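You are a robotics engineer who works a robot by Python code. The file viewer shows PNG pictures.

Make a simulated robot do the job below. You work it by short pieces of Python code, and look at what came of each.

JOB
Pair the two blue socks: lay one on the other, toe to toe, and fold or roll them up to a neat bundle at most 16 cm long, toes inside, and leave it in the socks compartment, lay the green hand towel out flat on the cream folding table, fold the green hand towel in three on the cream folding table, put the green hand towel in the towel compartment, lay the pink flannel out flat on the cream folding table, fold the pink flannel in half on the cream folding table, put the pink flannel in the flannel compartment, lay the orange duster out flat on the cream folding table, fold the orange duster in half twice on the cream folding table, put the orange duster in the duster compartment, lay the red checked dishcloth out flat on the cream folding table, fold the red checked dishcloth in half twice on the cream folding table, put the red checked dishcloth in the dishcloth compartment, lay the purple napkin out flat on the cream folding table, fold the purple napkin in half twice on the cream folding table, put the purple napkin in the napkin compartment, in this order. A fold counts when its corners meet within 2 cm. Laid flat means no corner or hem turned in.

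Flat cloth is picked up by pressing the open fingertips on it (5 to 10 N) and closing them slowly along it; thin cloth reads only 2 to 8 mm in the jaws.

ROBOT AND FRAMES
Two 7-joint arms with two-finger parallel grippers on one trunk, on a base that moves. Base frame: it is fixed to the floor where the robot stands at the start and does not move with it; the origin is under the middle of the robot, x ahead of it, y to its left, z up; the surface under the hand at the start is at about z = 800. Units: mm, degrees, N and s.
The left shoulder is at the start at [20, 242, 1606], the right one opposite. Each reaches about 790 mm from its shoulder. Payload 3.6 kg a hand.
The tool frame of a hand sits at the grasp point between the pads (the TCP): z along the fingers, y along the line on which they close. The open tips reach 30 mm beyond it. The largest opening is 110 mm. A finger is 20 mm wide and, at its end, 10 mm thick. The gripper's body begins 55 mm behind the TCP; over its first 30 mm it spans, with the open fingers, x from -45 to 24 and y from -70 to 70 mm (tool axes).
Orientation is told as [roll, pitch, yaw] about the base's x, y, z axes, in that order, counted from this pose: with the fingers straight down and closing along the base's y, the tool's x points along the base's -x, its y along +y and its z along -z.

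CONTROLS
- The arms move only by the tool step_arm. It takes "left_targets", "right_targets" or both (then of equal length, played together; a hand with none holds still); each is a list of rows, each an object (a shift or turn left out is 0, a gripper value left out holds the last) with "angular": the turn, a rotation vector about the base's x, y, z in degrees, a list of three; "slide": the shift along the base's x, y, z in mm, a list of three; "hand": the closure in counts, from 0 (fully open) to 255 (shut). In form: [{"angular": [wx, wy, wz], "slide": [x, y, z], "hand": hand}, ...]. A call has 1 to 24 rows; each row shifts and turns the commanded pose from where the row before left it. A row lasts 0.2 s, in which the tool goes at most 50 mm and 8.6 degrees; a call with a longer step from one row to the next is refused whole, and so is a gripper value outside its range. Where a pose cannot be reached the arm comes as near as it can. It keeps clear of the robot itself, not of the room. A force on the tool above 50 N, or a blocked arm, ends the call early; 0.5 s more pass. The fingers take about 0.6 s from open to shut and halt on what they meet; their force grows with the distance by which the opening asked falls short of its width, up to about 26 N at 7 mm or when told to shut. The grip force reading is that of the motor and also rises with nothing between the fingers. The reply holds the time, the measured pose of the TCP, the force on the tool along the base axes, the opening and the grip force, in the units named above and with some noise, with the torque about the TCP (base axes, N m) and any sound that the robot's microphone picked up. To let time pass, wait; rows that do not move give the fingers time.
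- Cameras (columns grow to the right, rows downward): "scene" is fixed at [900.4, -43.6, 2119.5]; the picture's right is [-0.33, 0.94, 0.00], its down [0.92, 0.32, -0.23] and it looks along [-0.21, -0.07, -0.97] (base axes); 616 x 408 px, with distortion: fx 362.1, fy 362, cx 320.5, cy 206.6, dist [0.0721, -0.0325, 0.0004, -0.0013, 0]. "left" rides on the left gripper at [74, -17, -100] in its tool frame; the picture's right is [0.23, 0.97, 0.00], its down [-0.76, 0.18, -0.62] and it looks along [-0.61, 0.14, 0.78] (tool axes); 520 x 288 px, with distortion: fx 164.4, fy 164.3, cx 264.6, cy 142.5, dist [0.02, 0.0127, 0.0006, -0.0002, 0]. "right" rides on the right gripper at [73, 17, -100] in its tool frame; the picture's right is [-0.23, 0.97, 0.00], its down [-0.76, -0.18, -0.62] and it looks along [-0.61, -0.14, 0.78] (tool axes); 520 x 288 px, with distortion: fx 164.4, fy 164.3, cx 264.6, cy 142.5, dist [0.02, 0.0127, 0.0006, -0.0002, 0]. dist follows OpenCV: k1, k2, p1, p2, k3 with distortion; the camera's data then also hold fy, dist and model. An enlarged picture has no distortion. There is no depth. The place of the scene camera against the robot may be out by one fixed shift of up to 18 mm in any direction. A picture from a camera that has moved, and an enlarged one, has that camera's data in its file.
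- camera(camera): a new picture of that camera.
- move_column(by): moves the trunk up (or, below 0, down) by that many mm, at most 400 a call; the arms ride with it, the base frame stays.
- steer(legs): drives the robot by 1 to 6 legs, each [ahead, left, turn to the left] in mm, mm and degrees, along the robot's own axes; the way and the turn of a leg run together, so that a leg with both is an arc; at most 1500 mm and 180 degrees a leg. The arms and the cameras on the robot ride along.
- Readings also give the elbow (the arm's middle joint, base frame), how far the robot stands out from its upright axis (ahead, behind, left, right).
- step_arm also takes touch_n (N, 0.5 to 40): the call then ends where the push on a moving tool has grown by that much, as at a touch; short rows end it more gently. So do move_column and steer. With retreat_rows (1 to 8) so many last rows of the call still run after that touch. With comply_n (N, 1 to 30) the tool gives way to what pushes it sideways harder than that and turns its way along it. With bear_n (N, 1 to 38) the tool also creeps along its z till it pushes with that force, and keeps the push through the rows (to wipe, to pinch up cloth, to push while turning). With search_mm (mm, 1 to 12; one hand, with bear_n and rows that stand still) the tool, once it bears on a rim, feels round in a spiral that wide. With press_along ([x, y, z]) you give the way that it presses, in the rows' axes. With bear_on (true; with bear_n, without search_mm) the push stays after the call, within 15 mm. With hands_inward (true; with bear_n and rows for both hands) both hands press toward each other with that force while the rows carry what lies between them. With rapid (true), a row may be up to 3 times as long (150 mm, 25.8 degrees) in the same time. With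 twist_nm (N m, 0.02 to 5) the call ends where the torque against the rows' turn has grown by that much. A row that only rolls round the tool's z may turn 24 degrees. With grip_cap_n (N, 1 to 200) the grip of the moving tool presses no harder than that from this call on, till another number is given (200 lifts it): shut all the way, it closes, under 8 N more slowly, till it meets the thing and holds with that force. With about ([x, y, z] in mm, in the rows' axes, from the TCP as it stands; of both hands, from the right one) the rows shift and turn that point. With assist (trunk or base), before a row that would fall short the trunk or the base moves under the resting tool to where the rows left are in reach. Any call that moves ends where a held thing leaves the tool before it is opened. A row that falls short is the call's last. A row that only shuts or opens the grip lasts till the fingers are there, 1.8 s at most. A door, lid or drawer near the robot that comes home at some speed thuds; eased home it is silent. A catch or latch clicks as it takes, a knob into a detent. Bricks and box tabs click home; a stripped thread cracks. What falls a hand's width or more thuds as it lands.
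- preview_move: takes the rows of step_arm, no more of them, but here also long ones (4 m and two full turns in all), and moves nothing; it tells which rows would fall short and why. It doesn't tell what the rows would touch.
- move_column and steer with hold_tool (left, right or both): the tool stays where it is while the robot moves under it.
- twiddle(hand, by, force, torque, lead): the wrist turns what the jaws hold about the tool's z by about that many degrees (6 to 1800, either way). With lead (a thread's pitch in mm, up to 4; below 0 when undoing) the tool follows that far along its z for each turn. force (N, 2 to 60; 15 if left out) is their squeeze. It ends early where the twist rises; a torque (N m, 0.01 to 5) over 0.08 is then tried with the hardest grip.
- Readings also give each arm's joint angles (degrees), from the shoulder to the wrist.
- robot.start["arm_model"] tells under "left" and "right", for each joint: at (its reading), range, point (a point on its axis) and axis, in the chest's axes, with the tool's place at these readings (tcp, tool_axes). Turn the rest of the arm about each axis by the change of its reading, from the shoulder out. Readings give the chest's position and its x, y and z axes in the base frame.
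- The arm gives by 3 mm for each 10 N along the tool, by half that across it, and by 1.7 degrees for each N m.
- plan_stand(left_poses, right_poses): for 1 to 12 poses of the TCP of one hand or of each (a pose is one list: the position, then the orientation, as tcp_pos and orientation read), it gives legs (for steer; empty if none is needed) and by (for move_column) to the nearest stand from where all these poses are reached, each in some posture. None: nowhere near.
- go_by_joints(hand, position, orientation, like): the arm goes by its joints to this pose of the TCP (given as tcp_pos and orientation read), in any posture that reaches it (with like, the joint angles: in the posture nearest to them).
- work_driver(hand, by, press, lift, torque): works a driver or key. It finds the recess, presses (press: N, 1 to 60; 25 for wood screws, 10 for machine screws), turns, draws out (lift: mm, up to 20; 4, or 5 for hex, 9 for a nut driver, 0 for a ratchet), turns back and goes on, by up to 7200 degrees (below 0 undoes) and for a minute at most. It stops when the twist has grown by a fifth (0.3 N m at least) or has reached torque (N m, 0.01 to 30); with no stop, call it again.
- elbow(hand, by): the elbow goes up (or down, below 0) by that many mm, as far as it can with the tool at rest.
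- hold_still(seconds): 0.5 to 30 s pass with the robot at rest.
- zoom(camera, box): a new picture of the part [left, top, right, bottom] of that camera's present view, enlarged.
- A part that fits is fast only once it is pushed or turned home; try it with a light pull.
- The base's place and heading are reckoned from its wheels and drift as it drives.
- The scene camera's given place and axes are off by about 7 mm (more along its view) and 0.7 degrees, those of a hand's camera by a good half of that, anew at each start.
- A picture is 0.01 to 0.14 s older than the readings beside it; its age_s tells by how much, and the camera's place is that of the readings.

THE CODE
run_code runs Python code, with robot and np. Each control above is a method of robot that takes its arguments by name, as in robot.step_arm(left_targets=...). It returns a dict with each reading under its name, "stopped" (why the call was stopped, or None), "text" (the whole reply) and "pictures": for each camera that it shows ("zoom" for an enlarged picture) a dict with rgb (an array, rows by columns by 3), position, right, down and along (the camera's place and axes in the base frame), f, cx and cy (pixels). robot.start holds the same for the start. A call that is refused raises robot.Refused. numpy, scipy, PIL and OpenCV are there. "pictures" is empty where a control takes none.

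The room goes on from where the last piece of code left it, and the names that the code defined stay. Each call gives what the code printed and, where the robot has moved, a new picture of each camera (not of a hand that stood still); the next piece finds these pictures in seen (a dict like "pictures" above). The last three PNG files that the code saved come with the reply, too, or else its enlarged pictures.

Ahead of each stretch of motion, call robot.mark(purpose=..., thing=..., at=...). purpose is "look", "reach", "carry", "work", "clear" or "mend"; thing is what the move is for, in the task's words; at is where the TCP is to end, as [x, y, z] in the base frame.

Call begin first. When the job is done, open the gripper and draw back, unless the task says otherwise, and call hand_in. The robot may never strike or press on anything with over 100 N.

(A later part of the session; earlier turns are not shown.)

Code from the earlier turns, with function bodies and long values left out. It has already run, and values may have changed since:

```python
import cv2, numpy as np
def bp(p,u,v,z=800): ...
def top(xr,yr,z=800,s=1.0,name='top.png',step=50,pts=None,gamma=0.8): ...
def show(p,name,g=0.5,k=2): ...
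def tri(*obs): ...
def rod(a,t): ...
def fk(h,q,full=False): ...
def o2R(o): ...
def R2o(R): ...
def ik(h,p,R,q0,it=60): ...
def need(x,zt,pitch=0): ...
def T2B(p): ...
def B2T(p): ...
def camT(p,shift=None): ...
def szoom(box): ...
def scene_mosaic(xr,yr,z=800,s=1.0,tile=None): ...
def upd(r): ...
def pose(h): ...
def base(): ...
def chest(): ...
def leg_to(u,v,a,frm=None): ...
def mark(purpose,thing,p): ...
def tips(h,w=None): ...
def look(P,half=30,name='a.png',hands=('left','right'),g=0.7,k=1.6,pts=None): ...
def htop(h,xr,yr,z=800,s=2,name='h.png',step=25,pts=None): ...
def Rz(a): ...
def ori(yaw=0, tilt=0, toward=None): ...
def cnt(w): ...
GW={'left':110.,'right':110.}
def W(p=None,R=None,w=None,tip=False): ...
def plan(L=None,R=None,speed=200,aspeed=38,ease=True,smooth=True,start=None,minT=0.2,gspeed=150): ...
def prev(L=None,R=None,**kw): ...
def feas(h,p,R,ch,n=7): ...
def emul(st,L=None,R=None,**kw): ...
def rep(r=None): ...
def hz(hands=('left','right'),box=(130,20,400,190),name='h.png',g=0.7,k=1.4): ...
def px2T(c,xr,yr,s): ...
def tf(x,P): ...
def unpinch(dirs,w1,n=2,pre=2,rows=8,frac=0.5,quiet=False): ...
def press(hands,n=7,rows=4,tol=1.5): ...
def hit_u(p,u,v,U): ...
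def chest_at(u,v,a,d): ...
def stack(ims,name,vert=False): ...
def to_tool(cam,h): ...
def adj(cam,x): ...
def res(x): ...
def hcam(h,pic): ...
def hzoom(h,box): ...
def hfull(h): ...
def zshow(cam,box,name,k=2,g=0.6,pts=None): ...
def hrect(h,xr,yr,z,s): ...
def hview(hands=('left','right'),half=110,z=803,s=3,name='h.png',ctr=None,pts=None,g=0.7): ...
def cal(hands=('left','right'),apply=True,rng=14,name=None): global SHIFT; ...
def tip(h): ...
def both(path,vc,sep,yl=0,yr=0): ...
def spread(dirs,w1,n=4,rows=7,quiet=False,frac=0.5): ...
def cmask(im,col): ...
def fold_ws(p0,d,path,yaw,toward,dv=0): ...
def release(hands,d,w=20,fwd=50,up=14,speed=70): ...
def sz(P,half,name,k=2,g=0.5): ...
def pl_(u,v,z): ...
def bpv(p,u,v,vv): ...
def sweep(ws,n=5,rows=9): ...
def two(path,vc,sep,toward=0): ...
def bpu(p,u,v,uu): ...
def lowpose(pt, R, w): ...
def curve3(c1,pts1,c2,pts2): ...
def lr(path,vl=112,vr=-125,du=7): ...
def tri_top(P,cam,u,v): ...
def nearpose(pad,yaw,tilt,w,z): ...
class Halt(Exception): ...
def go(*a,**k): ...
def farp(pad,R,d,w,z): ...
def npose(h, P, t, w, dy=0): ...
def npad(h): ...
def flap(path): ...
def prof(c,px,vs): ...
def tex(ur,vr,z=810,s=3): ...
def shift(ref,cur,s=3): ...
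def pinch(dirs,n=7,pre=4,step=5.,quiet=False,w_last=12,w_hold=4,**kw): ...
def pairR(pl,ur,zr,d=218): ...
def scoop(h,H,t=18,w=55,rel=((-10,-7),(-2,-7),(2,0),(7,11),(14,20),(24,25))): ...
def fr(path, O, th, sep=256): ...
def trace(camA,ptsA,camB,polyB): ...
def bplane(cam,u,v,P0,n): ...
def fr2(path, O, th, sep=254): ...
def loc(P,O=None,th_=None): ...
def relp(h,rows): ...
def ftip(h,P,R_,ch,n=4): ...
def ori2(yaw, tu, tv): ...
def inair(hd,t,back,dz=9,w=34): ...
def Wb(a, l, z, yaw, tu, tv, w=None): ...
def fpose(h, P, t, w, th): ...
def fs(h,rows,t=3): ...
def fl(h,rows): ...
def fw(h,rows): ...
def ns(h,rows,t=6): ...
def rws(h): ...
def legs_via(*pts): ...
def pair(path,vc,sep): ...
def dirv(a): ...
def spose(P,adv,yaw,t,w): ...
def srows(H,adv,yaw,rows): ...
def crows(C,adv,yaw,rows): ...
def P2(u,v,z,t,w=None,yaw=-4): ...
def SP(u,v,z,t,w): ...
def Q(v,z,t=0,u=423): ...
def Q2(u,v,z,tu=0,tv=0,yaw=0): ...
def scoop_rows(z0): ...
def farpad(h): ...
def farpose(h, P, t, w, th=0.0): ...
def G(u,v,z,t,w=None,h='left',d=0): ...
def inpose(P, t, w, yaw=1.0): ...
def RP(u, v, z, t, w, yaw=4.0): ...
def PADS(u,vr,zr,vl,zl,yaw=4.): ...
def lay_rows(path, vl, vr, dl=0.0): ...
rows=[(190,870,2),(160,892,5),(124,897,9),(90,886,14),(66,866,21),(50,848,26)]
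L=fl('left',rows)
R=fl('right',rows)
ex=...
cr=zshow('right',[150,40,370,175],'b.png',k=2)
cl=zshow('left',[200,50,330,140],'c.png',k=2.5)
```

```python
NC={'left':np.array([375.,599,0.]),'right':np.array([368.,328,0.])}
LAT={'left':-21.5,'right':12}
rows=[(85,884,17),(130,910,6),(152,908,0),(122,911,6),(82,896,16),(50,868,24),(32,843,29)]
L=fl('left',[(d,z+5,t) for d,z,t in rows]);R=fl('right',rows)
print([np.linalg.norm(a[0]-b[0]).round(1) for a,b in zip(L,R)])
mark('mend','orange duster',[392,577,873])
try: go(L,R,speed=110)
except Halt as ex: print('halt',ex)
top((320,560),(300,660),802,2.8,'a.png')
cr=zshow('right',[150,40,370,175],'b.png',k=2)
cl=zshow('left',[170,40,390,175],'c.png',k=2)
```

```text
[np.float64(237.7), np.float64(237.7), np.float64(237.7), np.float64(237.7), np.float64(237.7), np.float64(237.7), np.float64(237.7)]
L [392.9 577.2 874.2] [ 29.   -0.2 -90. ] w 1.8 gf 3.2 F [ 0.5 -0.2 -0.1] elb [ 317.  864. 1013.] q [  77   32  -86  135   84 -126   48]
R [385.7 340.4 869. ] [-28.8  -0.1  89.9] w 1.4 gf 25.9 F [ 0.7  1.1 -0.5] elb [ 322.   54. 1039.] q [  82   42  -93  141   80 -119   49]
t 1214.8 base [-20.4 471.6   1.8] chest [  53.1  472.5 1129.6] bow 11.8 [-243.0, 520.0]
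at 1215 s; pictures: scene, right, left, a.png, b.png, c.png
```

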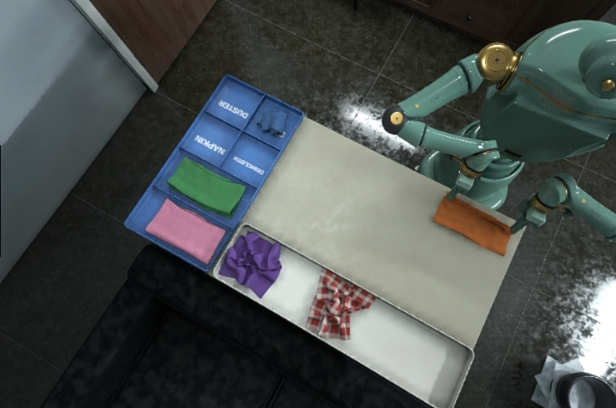

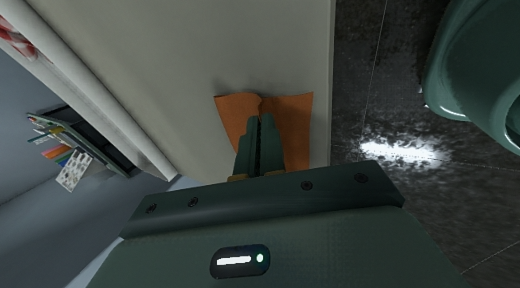

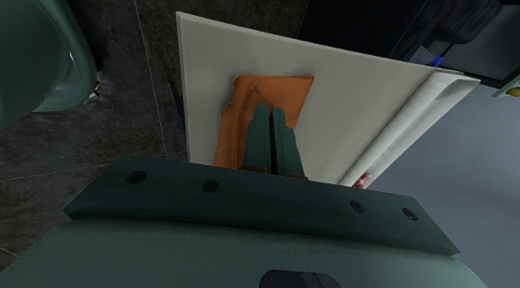

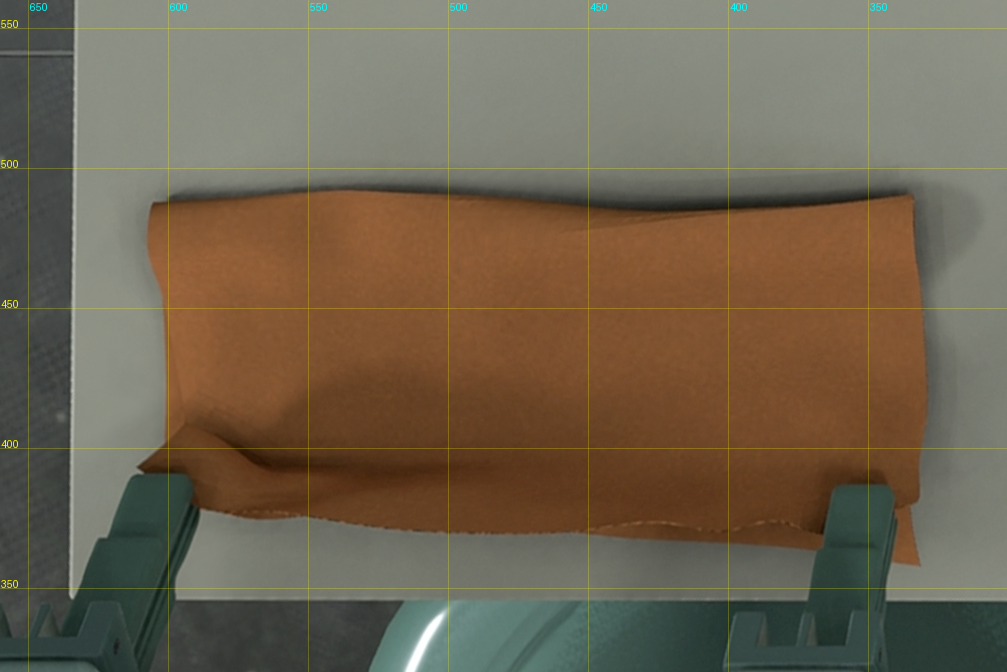

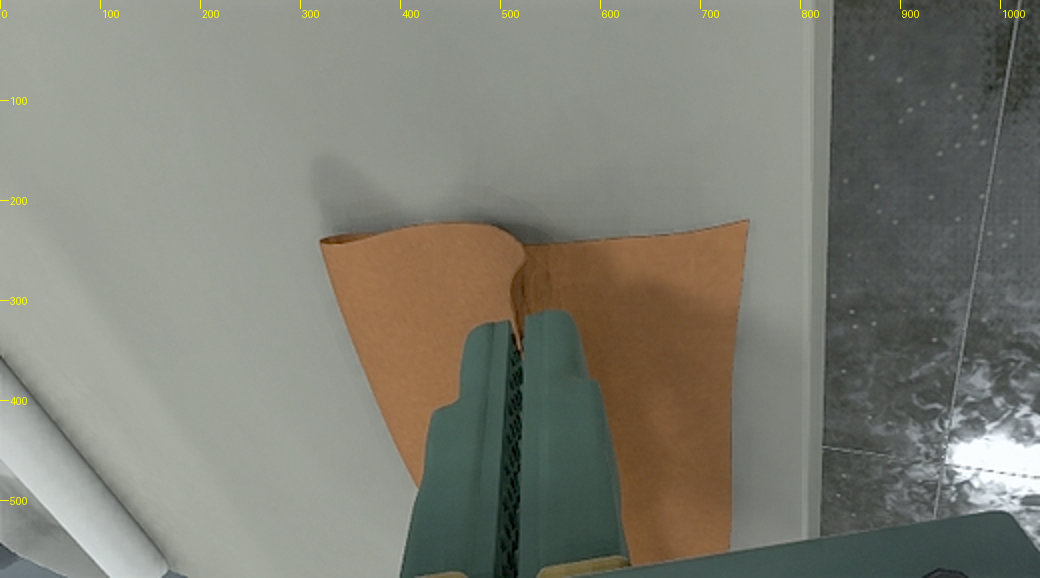

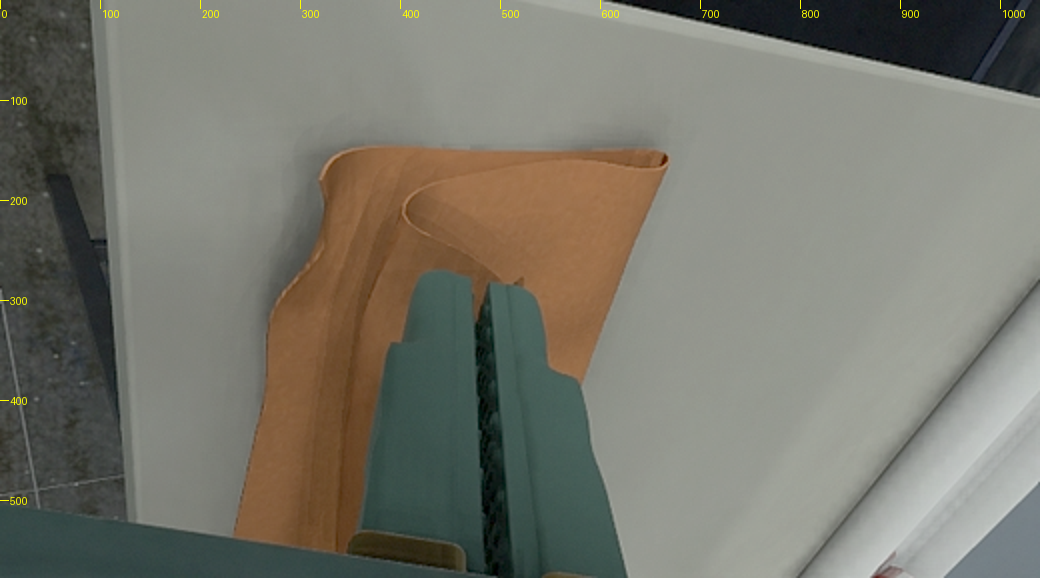

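```python
print('R corner',bp(cr,749,220,802),'crease',bp(cr,320,241,808),'L hem',bp(cl,268,330,803),'crease',bp(cl,668,160,807))
def arc(h,uc,rad,angs,v):
    return [W([uc-rad*np.cos(np.radians(a)),v,807+rad*np.sin(np.radians(a))],ori(-90 if h=='left' else 90,np.clip((95-a)*0.42,0,34),0),tip=True) for a in angs]
angs=[45,72,100,72,48,28,14]
L=arc('left',506,121,angs,577.5);R=arc('right',500,113,angs,340)
print(prev(L,R)[1][:200])
try: go(L,R,speed=110)
except Halt as ex: print('halt',ex)
top((320,560),(300,660),802,2.8,'a.png')
cr=zshow('right',[150,40,370,175],'b.png',k=2)
cl=zshow('left',[170,40,390,175],'c.png',k=2)
```

```text
R corner [365.1 327.  802. ] crease [494.3 329.  808. ] L hem [382.8 551.3 803. ] crease [490.5 599.6 807. ]
every row is in reach
L [372.  577.9 861.6] [ 34.    0.1 -90.1] w 1.8 gf 3.7 F [-0.  -0.5  0.8] elb [ 313.  862. 1001.] q [  76   32  -92  139   77 -130   56]
R [373.2 339.9 858.2] [-33.7   0.2  90.1] w 1.4 gf 26.0 F [-0.4 -0.3  0.2] elb [ 318.   53. 1026.] q [  79   41  -97  144   72 -123   55]
t 1219.3 base [-20.4 471.6   1.8] chest [  53.1  472.5 1129.9] bow 11.7 [-243.0, 520.0]
at 1219 s; pictures: scene, right, left, a.png, b.png, c.png
```

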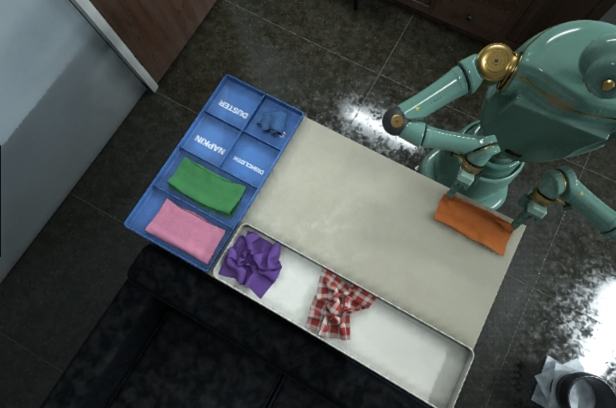

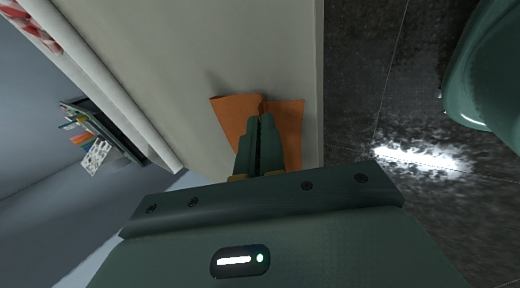

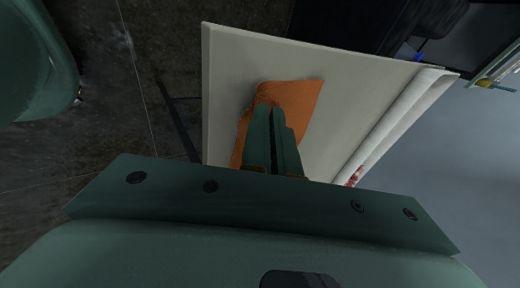

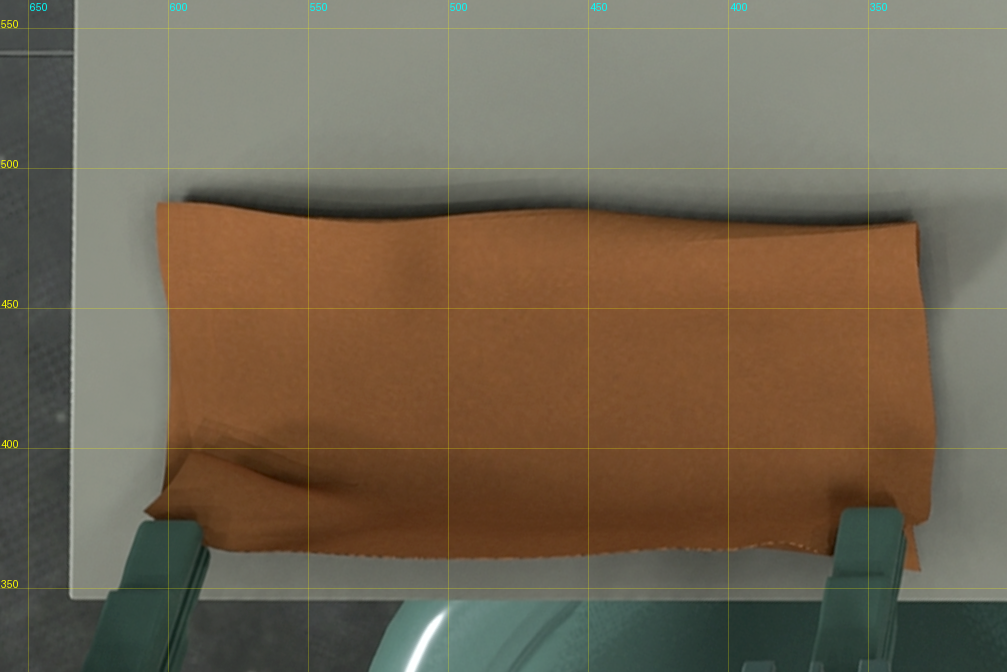

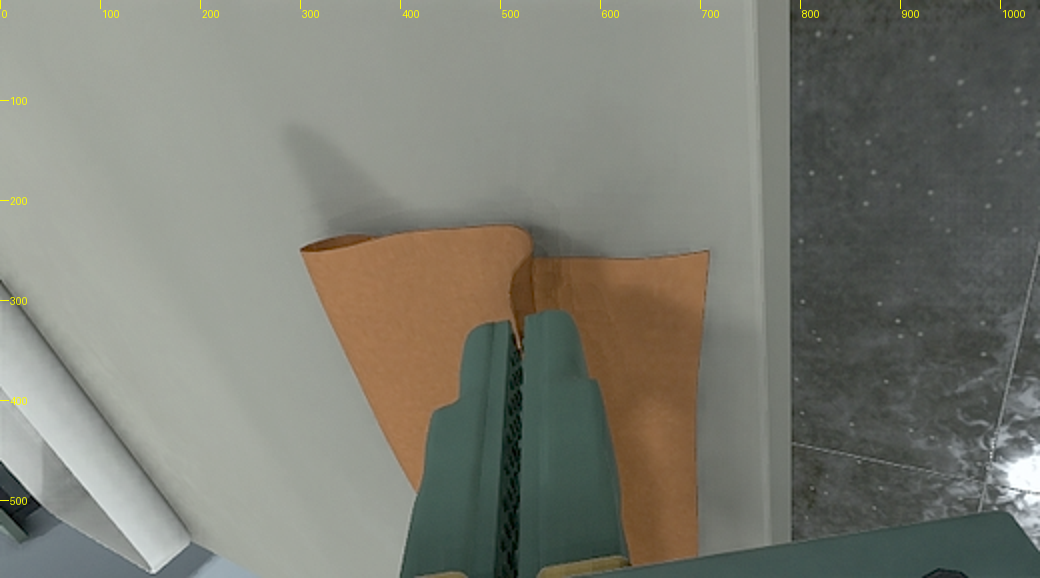

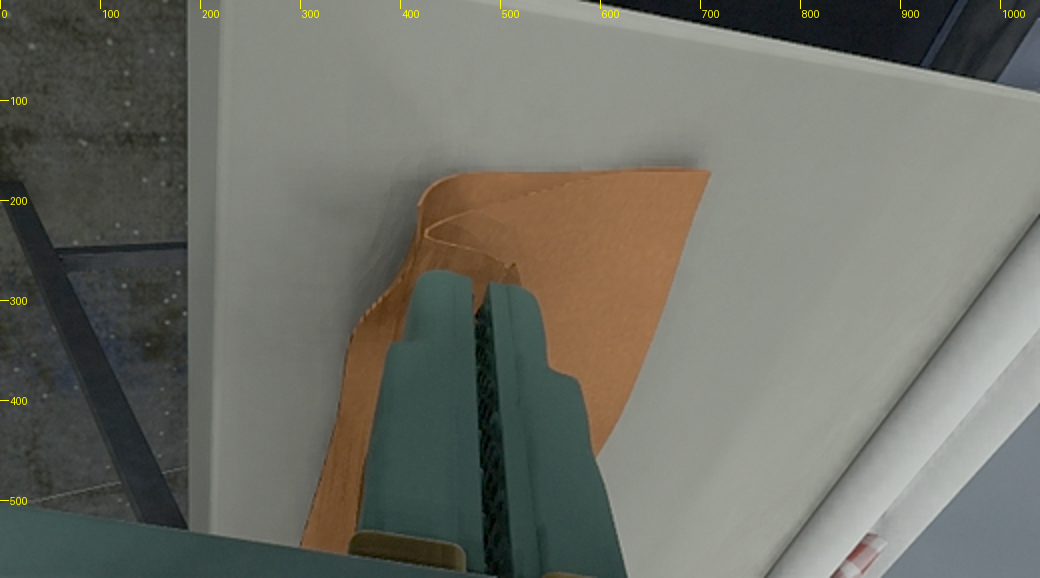

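```python
cl=zshow('left',[220,55,330,135],'c.png',k=3)
cr=zshow('right',[200,70,320,140],'b.png',k=2.5)
cs=sz([430,590,815],18,'a.png',g=0.7);print(tip('left'),tip('right'),cl['position'],cr['position'])
```

```text
[388.8 577.9 836.7] [389.9 339.9 833.2] [302.8 649.3 931.3] [301.2 259.1 932.1]
at 1219 s; pictures: c.png, b.png, a.png
```

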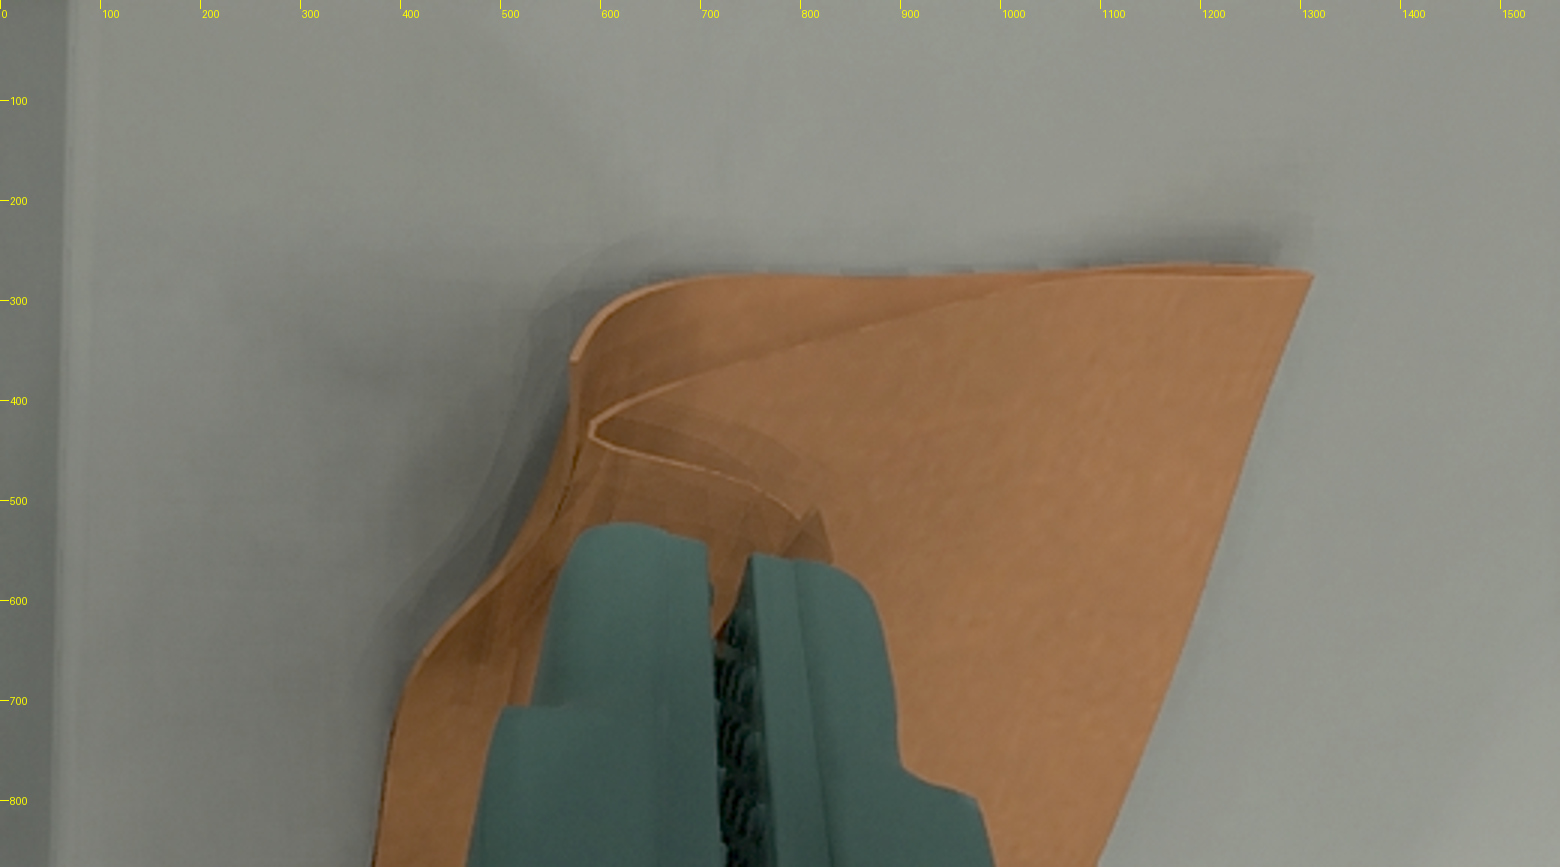

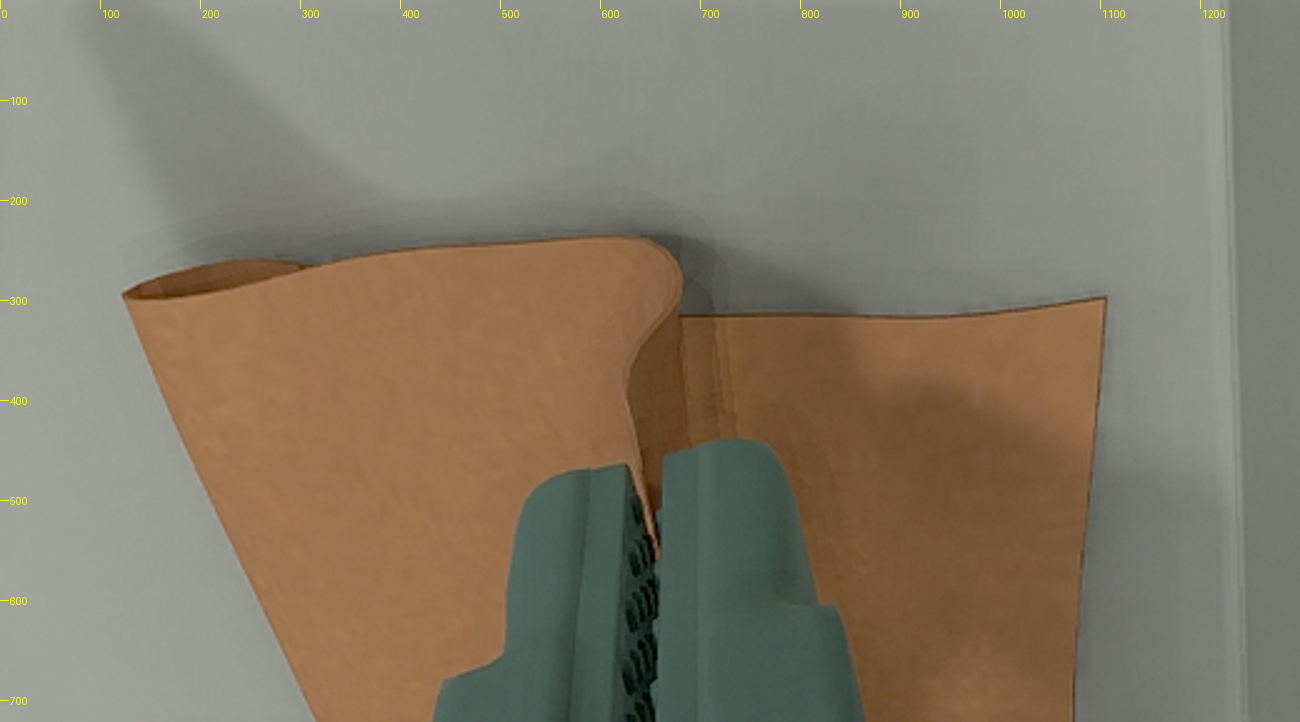

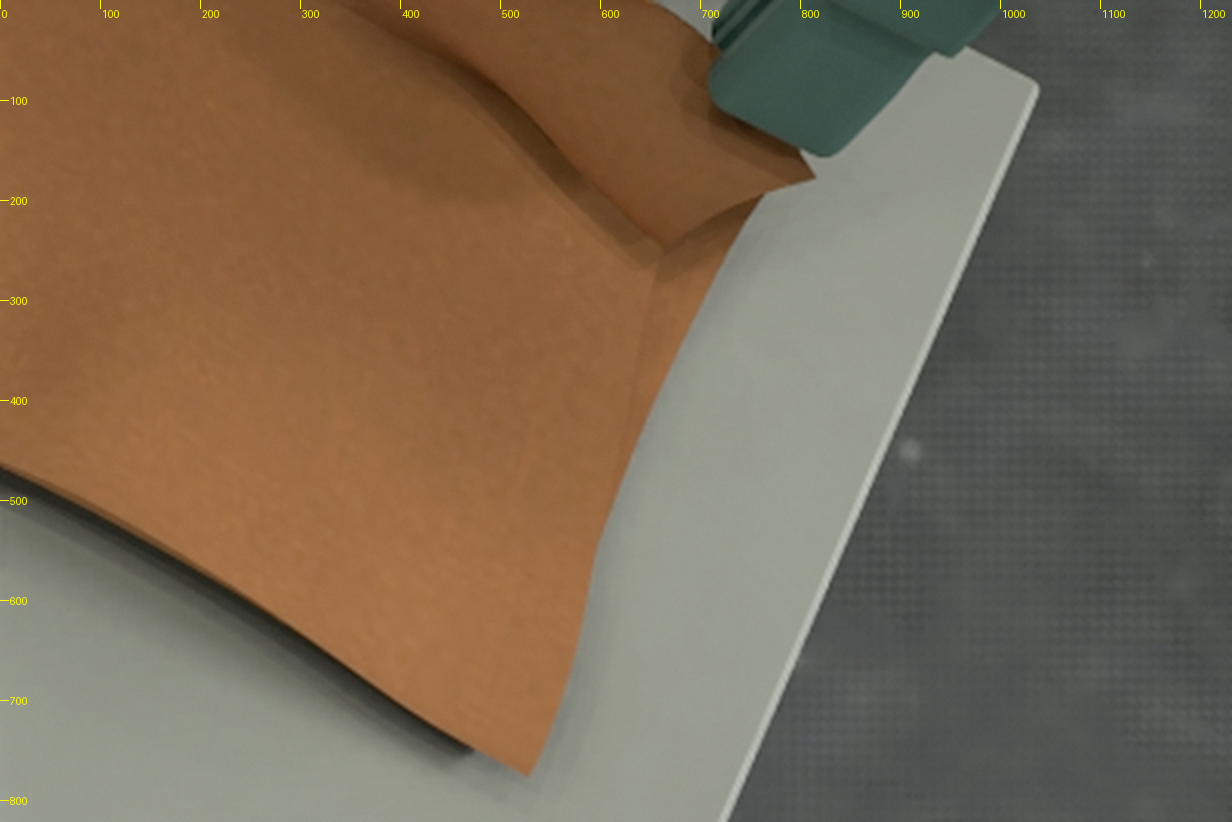

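```python
mark('mend','orange duster',[630,588,852])
Lp=[(430,579,895,20),(505,582,930,6),(575,585,905,2),(620,588,855,2),(636,589,824,3)]
Rp=[(428,341,888,20),(495,344,920,6),(560,347,897,2),(600,350,852,2),(614,351,824,3)]
L=[W([u,v,z],ori(-90,t,0),tip=True) for u,v,z,t in Lp];R=[W([u,v+0.5,z],ori(90,t,0),tip=True) for u,v,z,t in Rp]
print([np.linalg.norm(a[0]-b[0]).round(1) for a,b in zip(L,R)],prev(L,R)[1][:200])
try: go(L,R,speed=130)
except Halt as ex: print('halt',ex)
top((320,720),(280,680),802,2.2,'a.png')
cr=zshow('right',[180,0,520,200],'b.png',k=2)
cl=zshow('left',[0,0,340,200],'c.png',k=2)
```

```text
[np.float64(237.6), np.float64(237.9), np.float64(238.1), np.float64(238.4), np.float64(238.5)] every row is in reach
L [631.5 588.1 854.8] [  3.2   0.3 -90.1] w 1.8 gf 3.4 F [-0.4  0.1 -0.7] elb [ 369.  726. 1042.] q [  84    6  -66   46   96 -110  -21]
R [611.5 351.5 857.6] [-3.2 -0.2 90.2] w 1.4 gf 25.6 F [-0.2  0.1  0. ] elb [ 375.  168. 1052.] q [  86   19  -76   64  105 -107  -11]
t 1222.9 base [-20.4 471.6   1.8] chest [  53.   472.4 1130.1] bow 11.7 [-243.0, 520.0]
at 1223 s; pictures: scene, right, left, a.png, b.png, c.png
```

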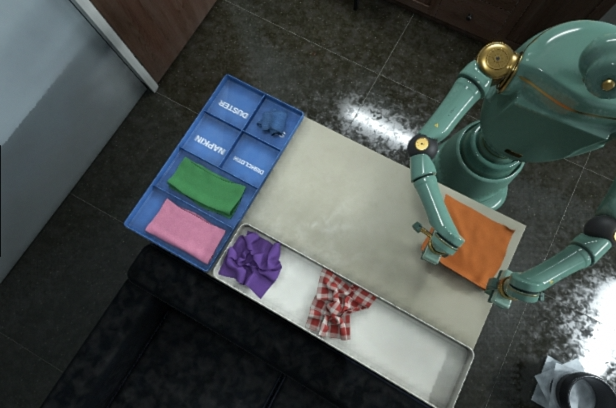

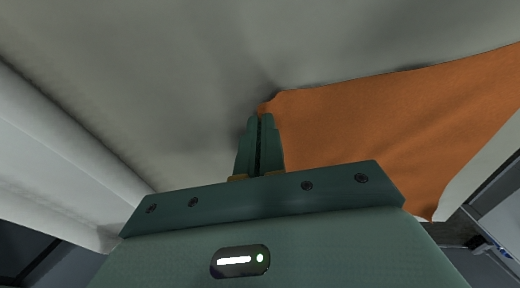

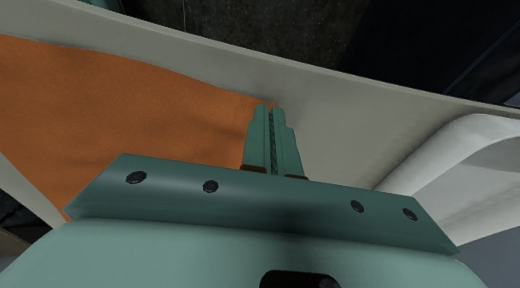

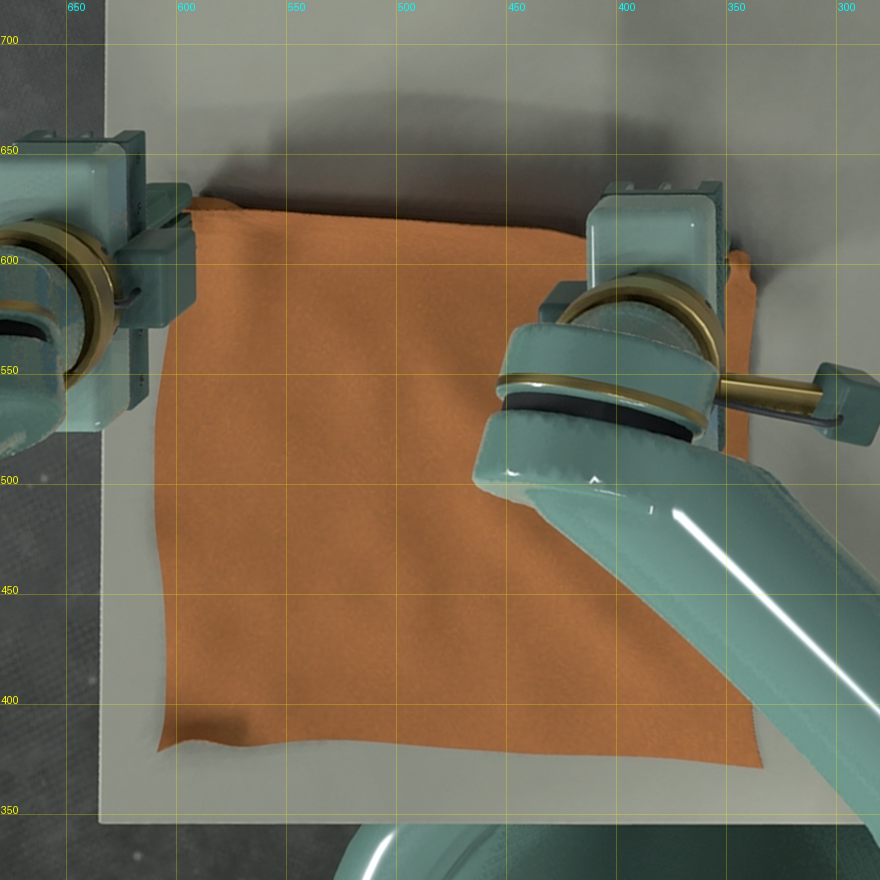

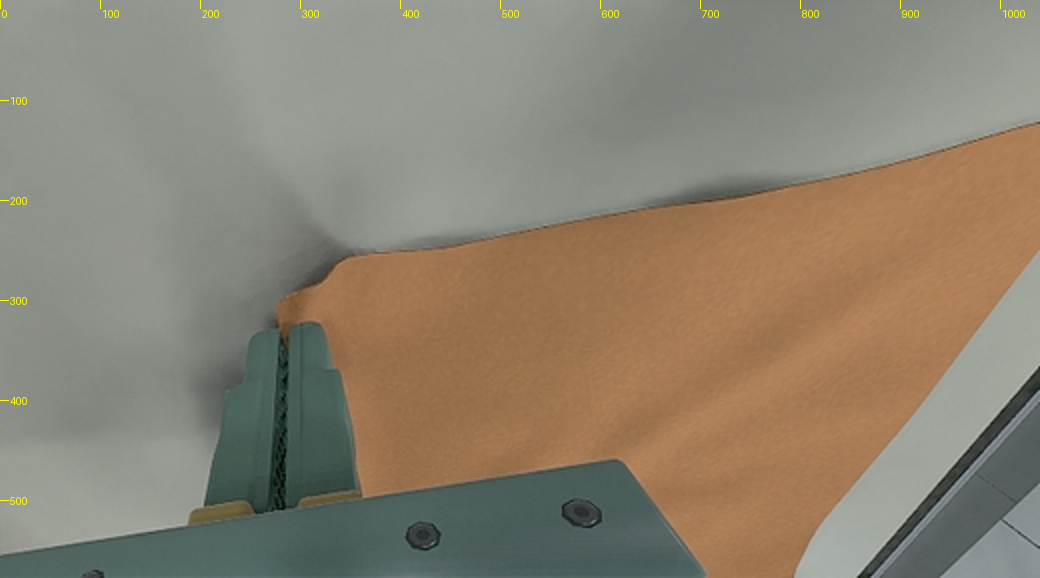

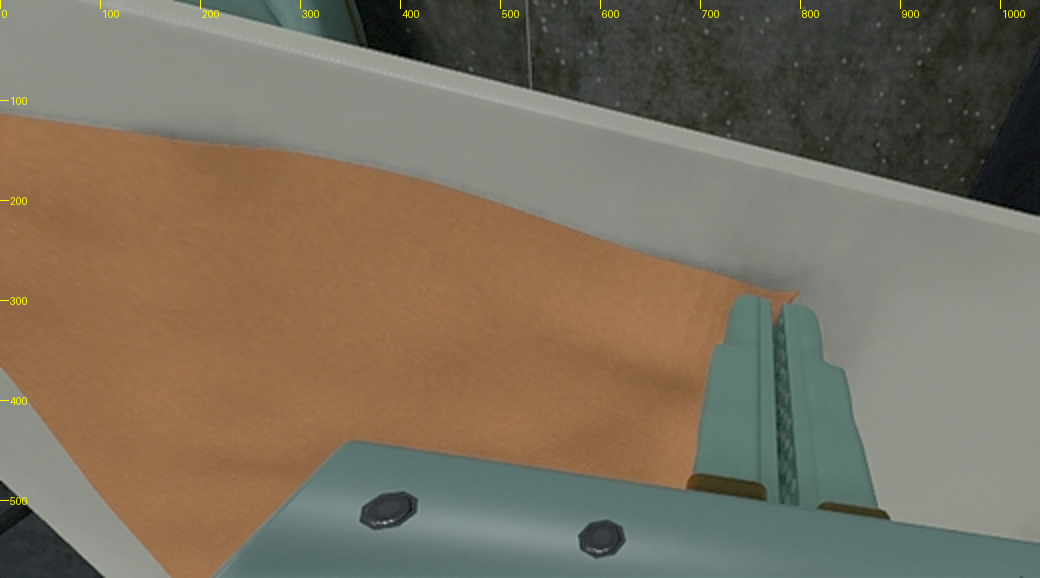

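```python
import time, inspect
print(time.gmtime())
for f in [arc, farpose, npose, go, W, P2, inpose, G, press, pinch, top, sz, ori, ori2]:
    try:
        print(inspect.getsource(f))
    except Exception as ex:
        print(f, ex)
print(GW, tips() if callable(tips) else tips)
```

```text
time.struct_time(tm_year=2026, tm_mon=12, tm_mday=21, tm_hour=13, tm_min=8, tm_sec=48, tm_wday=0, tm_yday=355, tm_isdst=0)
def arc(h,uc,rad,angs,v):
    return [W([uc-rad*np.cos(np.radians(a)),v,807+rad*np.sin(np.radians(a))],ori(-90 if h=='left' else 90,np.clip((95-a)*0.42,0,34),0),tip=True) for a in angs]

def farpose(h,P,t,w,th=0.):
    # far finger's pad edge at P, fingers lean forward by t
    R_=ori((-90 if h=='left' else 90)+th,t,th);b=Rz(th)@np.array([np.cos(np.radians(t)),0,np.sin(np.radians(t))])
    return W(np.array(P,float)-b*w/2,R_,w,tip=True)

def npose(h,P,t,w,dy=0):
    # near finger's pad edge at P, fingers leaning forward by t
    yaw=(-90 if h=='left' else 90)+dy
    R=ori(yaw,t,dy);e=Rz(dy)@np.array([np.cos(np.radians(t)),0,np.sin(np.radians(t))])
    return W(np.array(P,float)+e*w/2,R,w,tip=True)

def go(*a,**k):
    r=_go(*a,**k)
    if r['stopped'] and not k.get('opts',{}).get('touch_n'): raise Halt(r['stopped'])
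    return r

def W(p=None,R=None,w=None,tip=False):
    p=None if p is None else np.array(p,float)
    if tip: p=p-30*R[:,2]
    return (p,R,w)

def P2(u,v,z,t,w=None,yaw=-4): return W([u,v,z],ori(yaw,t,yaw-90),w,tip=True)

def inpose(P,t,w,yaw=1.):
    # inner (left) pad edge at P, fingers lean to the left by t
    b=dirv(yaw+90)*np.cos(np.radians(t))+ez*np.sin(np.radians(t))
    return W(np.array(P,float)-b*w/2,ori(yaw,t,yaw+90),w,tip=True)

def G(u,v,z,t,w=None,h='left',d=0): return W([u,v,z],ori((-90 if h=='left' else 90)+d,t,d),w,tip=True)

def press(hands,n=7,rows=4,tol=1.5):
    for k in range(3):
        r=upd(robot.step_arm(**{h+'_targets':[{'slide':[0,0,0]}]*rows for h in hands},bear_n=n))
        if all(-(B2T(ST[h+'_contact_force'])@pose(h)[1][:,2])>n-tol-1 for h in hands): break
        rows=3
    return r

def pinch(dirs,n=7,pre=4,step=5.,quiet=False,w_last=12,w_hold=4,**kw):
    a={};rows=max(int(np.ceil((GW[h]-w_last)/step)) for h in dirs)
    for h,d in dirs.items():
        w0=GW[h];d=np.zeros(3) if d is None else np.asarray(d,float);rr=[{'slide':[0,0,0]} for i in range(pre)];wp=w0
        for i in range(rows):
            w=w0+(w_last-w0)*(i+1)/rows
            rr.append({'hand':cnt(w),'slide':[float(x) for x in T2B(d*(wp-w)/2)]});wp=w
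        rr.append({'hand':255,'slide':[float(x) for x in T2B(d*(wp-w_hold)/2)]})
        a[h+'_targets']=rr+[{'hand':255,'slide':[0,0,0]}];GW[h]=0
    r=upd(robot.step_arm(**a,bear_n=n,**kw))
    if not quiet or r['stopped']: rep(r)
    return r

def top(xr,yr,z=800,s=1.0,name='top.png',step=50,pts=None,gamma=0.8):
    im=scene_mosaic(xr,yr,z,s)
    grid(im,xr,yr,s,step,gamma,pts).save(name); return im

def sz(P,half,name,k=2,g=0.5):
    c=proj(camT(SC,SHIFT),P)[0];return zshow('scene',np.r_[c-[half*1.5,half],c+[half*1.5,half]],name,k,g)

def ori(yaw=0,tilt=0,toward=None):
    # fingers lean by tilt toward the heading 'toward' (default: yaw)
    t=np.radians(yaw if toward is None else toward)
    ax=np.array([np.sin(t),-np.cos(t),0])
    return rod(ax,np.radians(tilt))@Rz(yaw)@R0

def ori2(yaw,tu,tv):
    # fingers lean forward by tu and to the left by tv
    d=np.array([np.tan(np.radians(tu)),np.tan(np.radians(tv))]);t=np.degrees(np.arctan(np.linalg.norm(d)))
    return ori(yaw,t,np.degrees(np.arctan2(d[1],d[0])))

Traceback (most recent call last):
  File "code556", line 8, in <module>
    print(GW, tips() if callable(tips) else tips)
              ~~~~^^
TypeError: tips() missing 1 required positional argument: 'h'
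at 1223 s; pictures: none, as the robot has not moved
```

```python
print(GW, tip('left'), tip('right'))
top((330,700),(280,680),z=803,s=2.2,name='a.png')
zshow('left',[0,0,520,288],'b.png',2,0.7)
zshow('right',[0,0,520,288],'c.png',2,0.7)
```

```text
{'left': 0, 'right': 0} [633.2 588.2 824.8] [613.2 351.6 827.6]
at 1223 s; pictures: a.png, b.png, c.png
```

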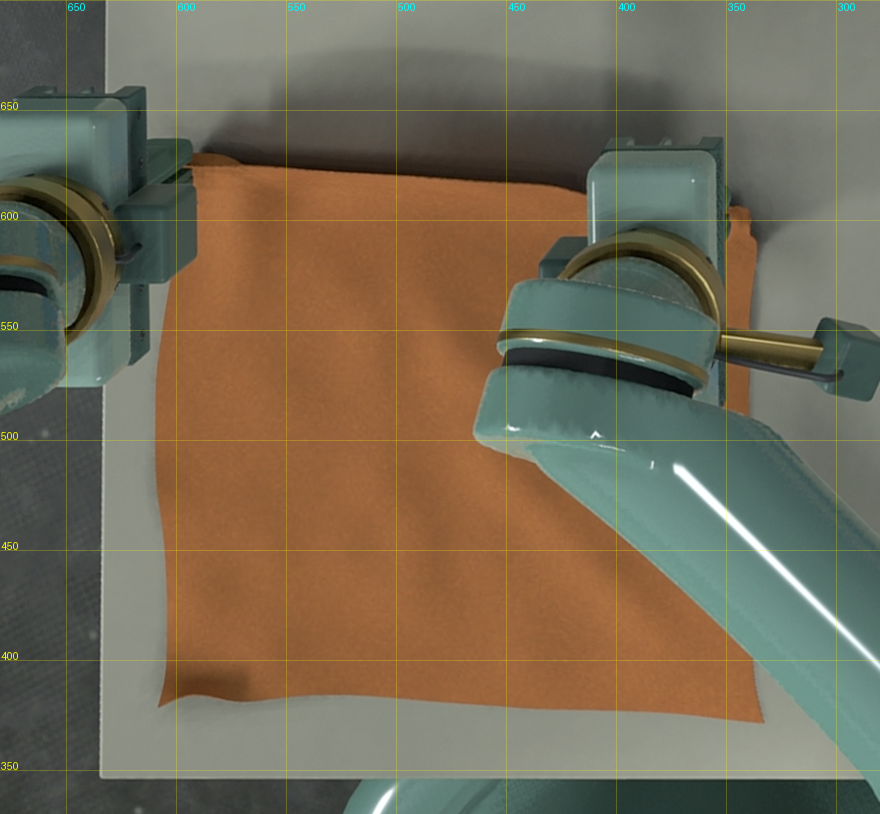

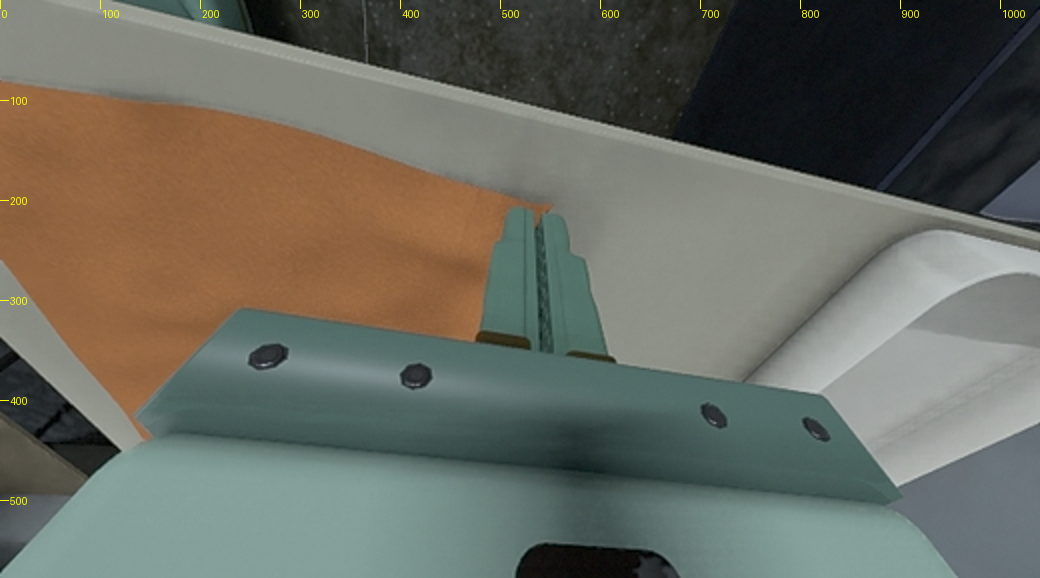

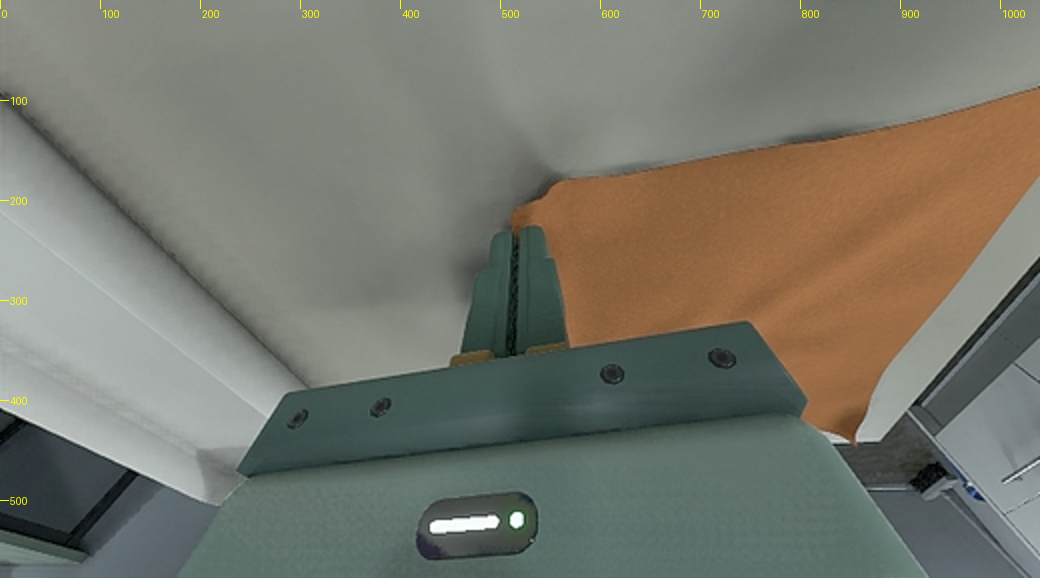

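```python
import linecache
angs=[150,120,90,60,38]
L=arc('left',514,120,angs,579);R=arc('right',507,110,angs,341.5)
for i,k in enumerate((5,2.5)):
    L[i][0][1]+=k;R[i][0][1]+=k
print([ (w[0]+30*w[1][:,2]).round(0) for w in L]);print([ (w[0]+30*w[1][:,2]).round(0) for w in R])
print(prev(L,R)[1][:200])
mark('work','orange duster',[407,579,908])
try: go(L,R,speed=110)
except Halt as ex: print('halt',ex)
top((320,600),(300,660),802,2.6,'a.png')
cr=zshow('right',[130,20,390,185],'b.png',k=2)
cl=zshow('left',[150,20,410,185],'c.png',k=2)
```

```text
[array([618., 584., 867.]), array([574., 582., 911.]), array([514., 579., 927.]), array([454., 579., 911.]), array([419., 579., 881.])]
[array([602., 346., 862.]), array([562., 344., 902.]), array([507., 342., 917.]), array([452., 342., 902.]), array([420., 342., 875.])]
every row is in reach
L [409.8 578.7 908.3] [ 23.7  -0.1 -89.9] w 1.8 gf 3.6 F [-0.1 -0.1 -1. ] elb [ 325.  865. 1040.] q [  83   32  -80  131   98 -126   44]
R [410.3 341.  899.4] [-23.7   0.1  89.6] w 1.4 gf 26.1 F [-0.6 -0.1  0.1] elb [ 330.   52. 1065.] q [  88   42  -87  135   93 -116   43]
t 1226.2 base [-20.4 471.6   1.8] chest [  53.2  472.5 1129.7] bow 11.8 [-243.0, 520.0]
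at 1227 s; pictures: scene, right, left, a.png, b.png, c.png
```

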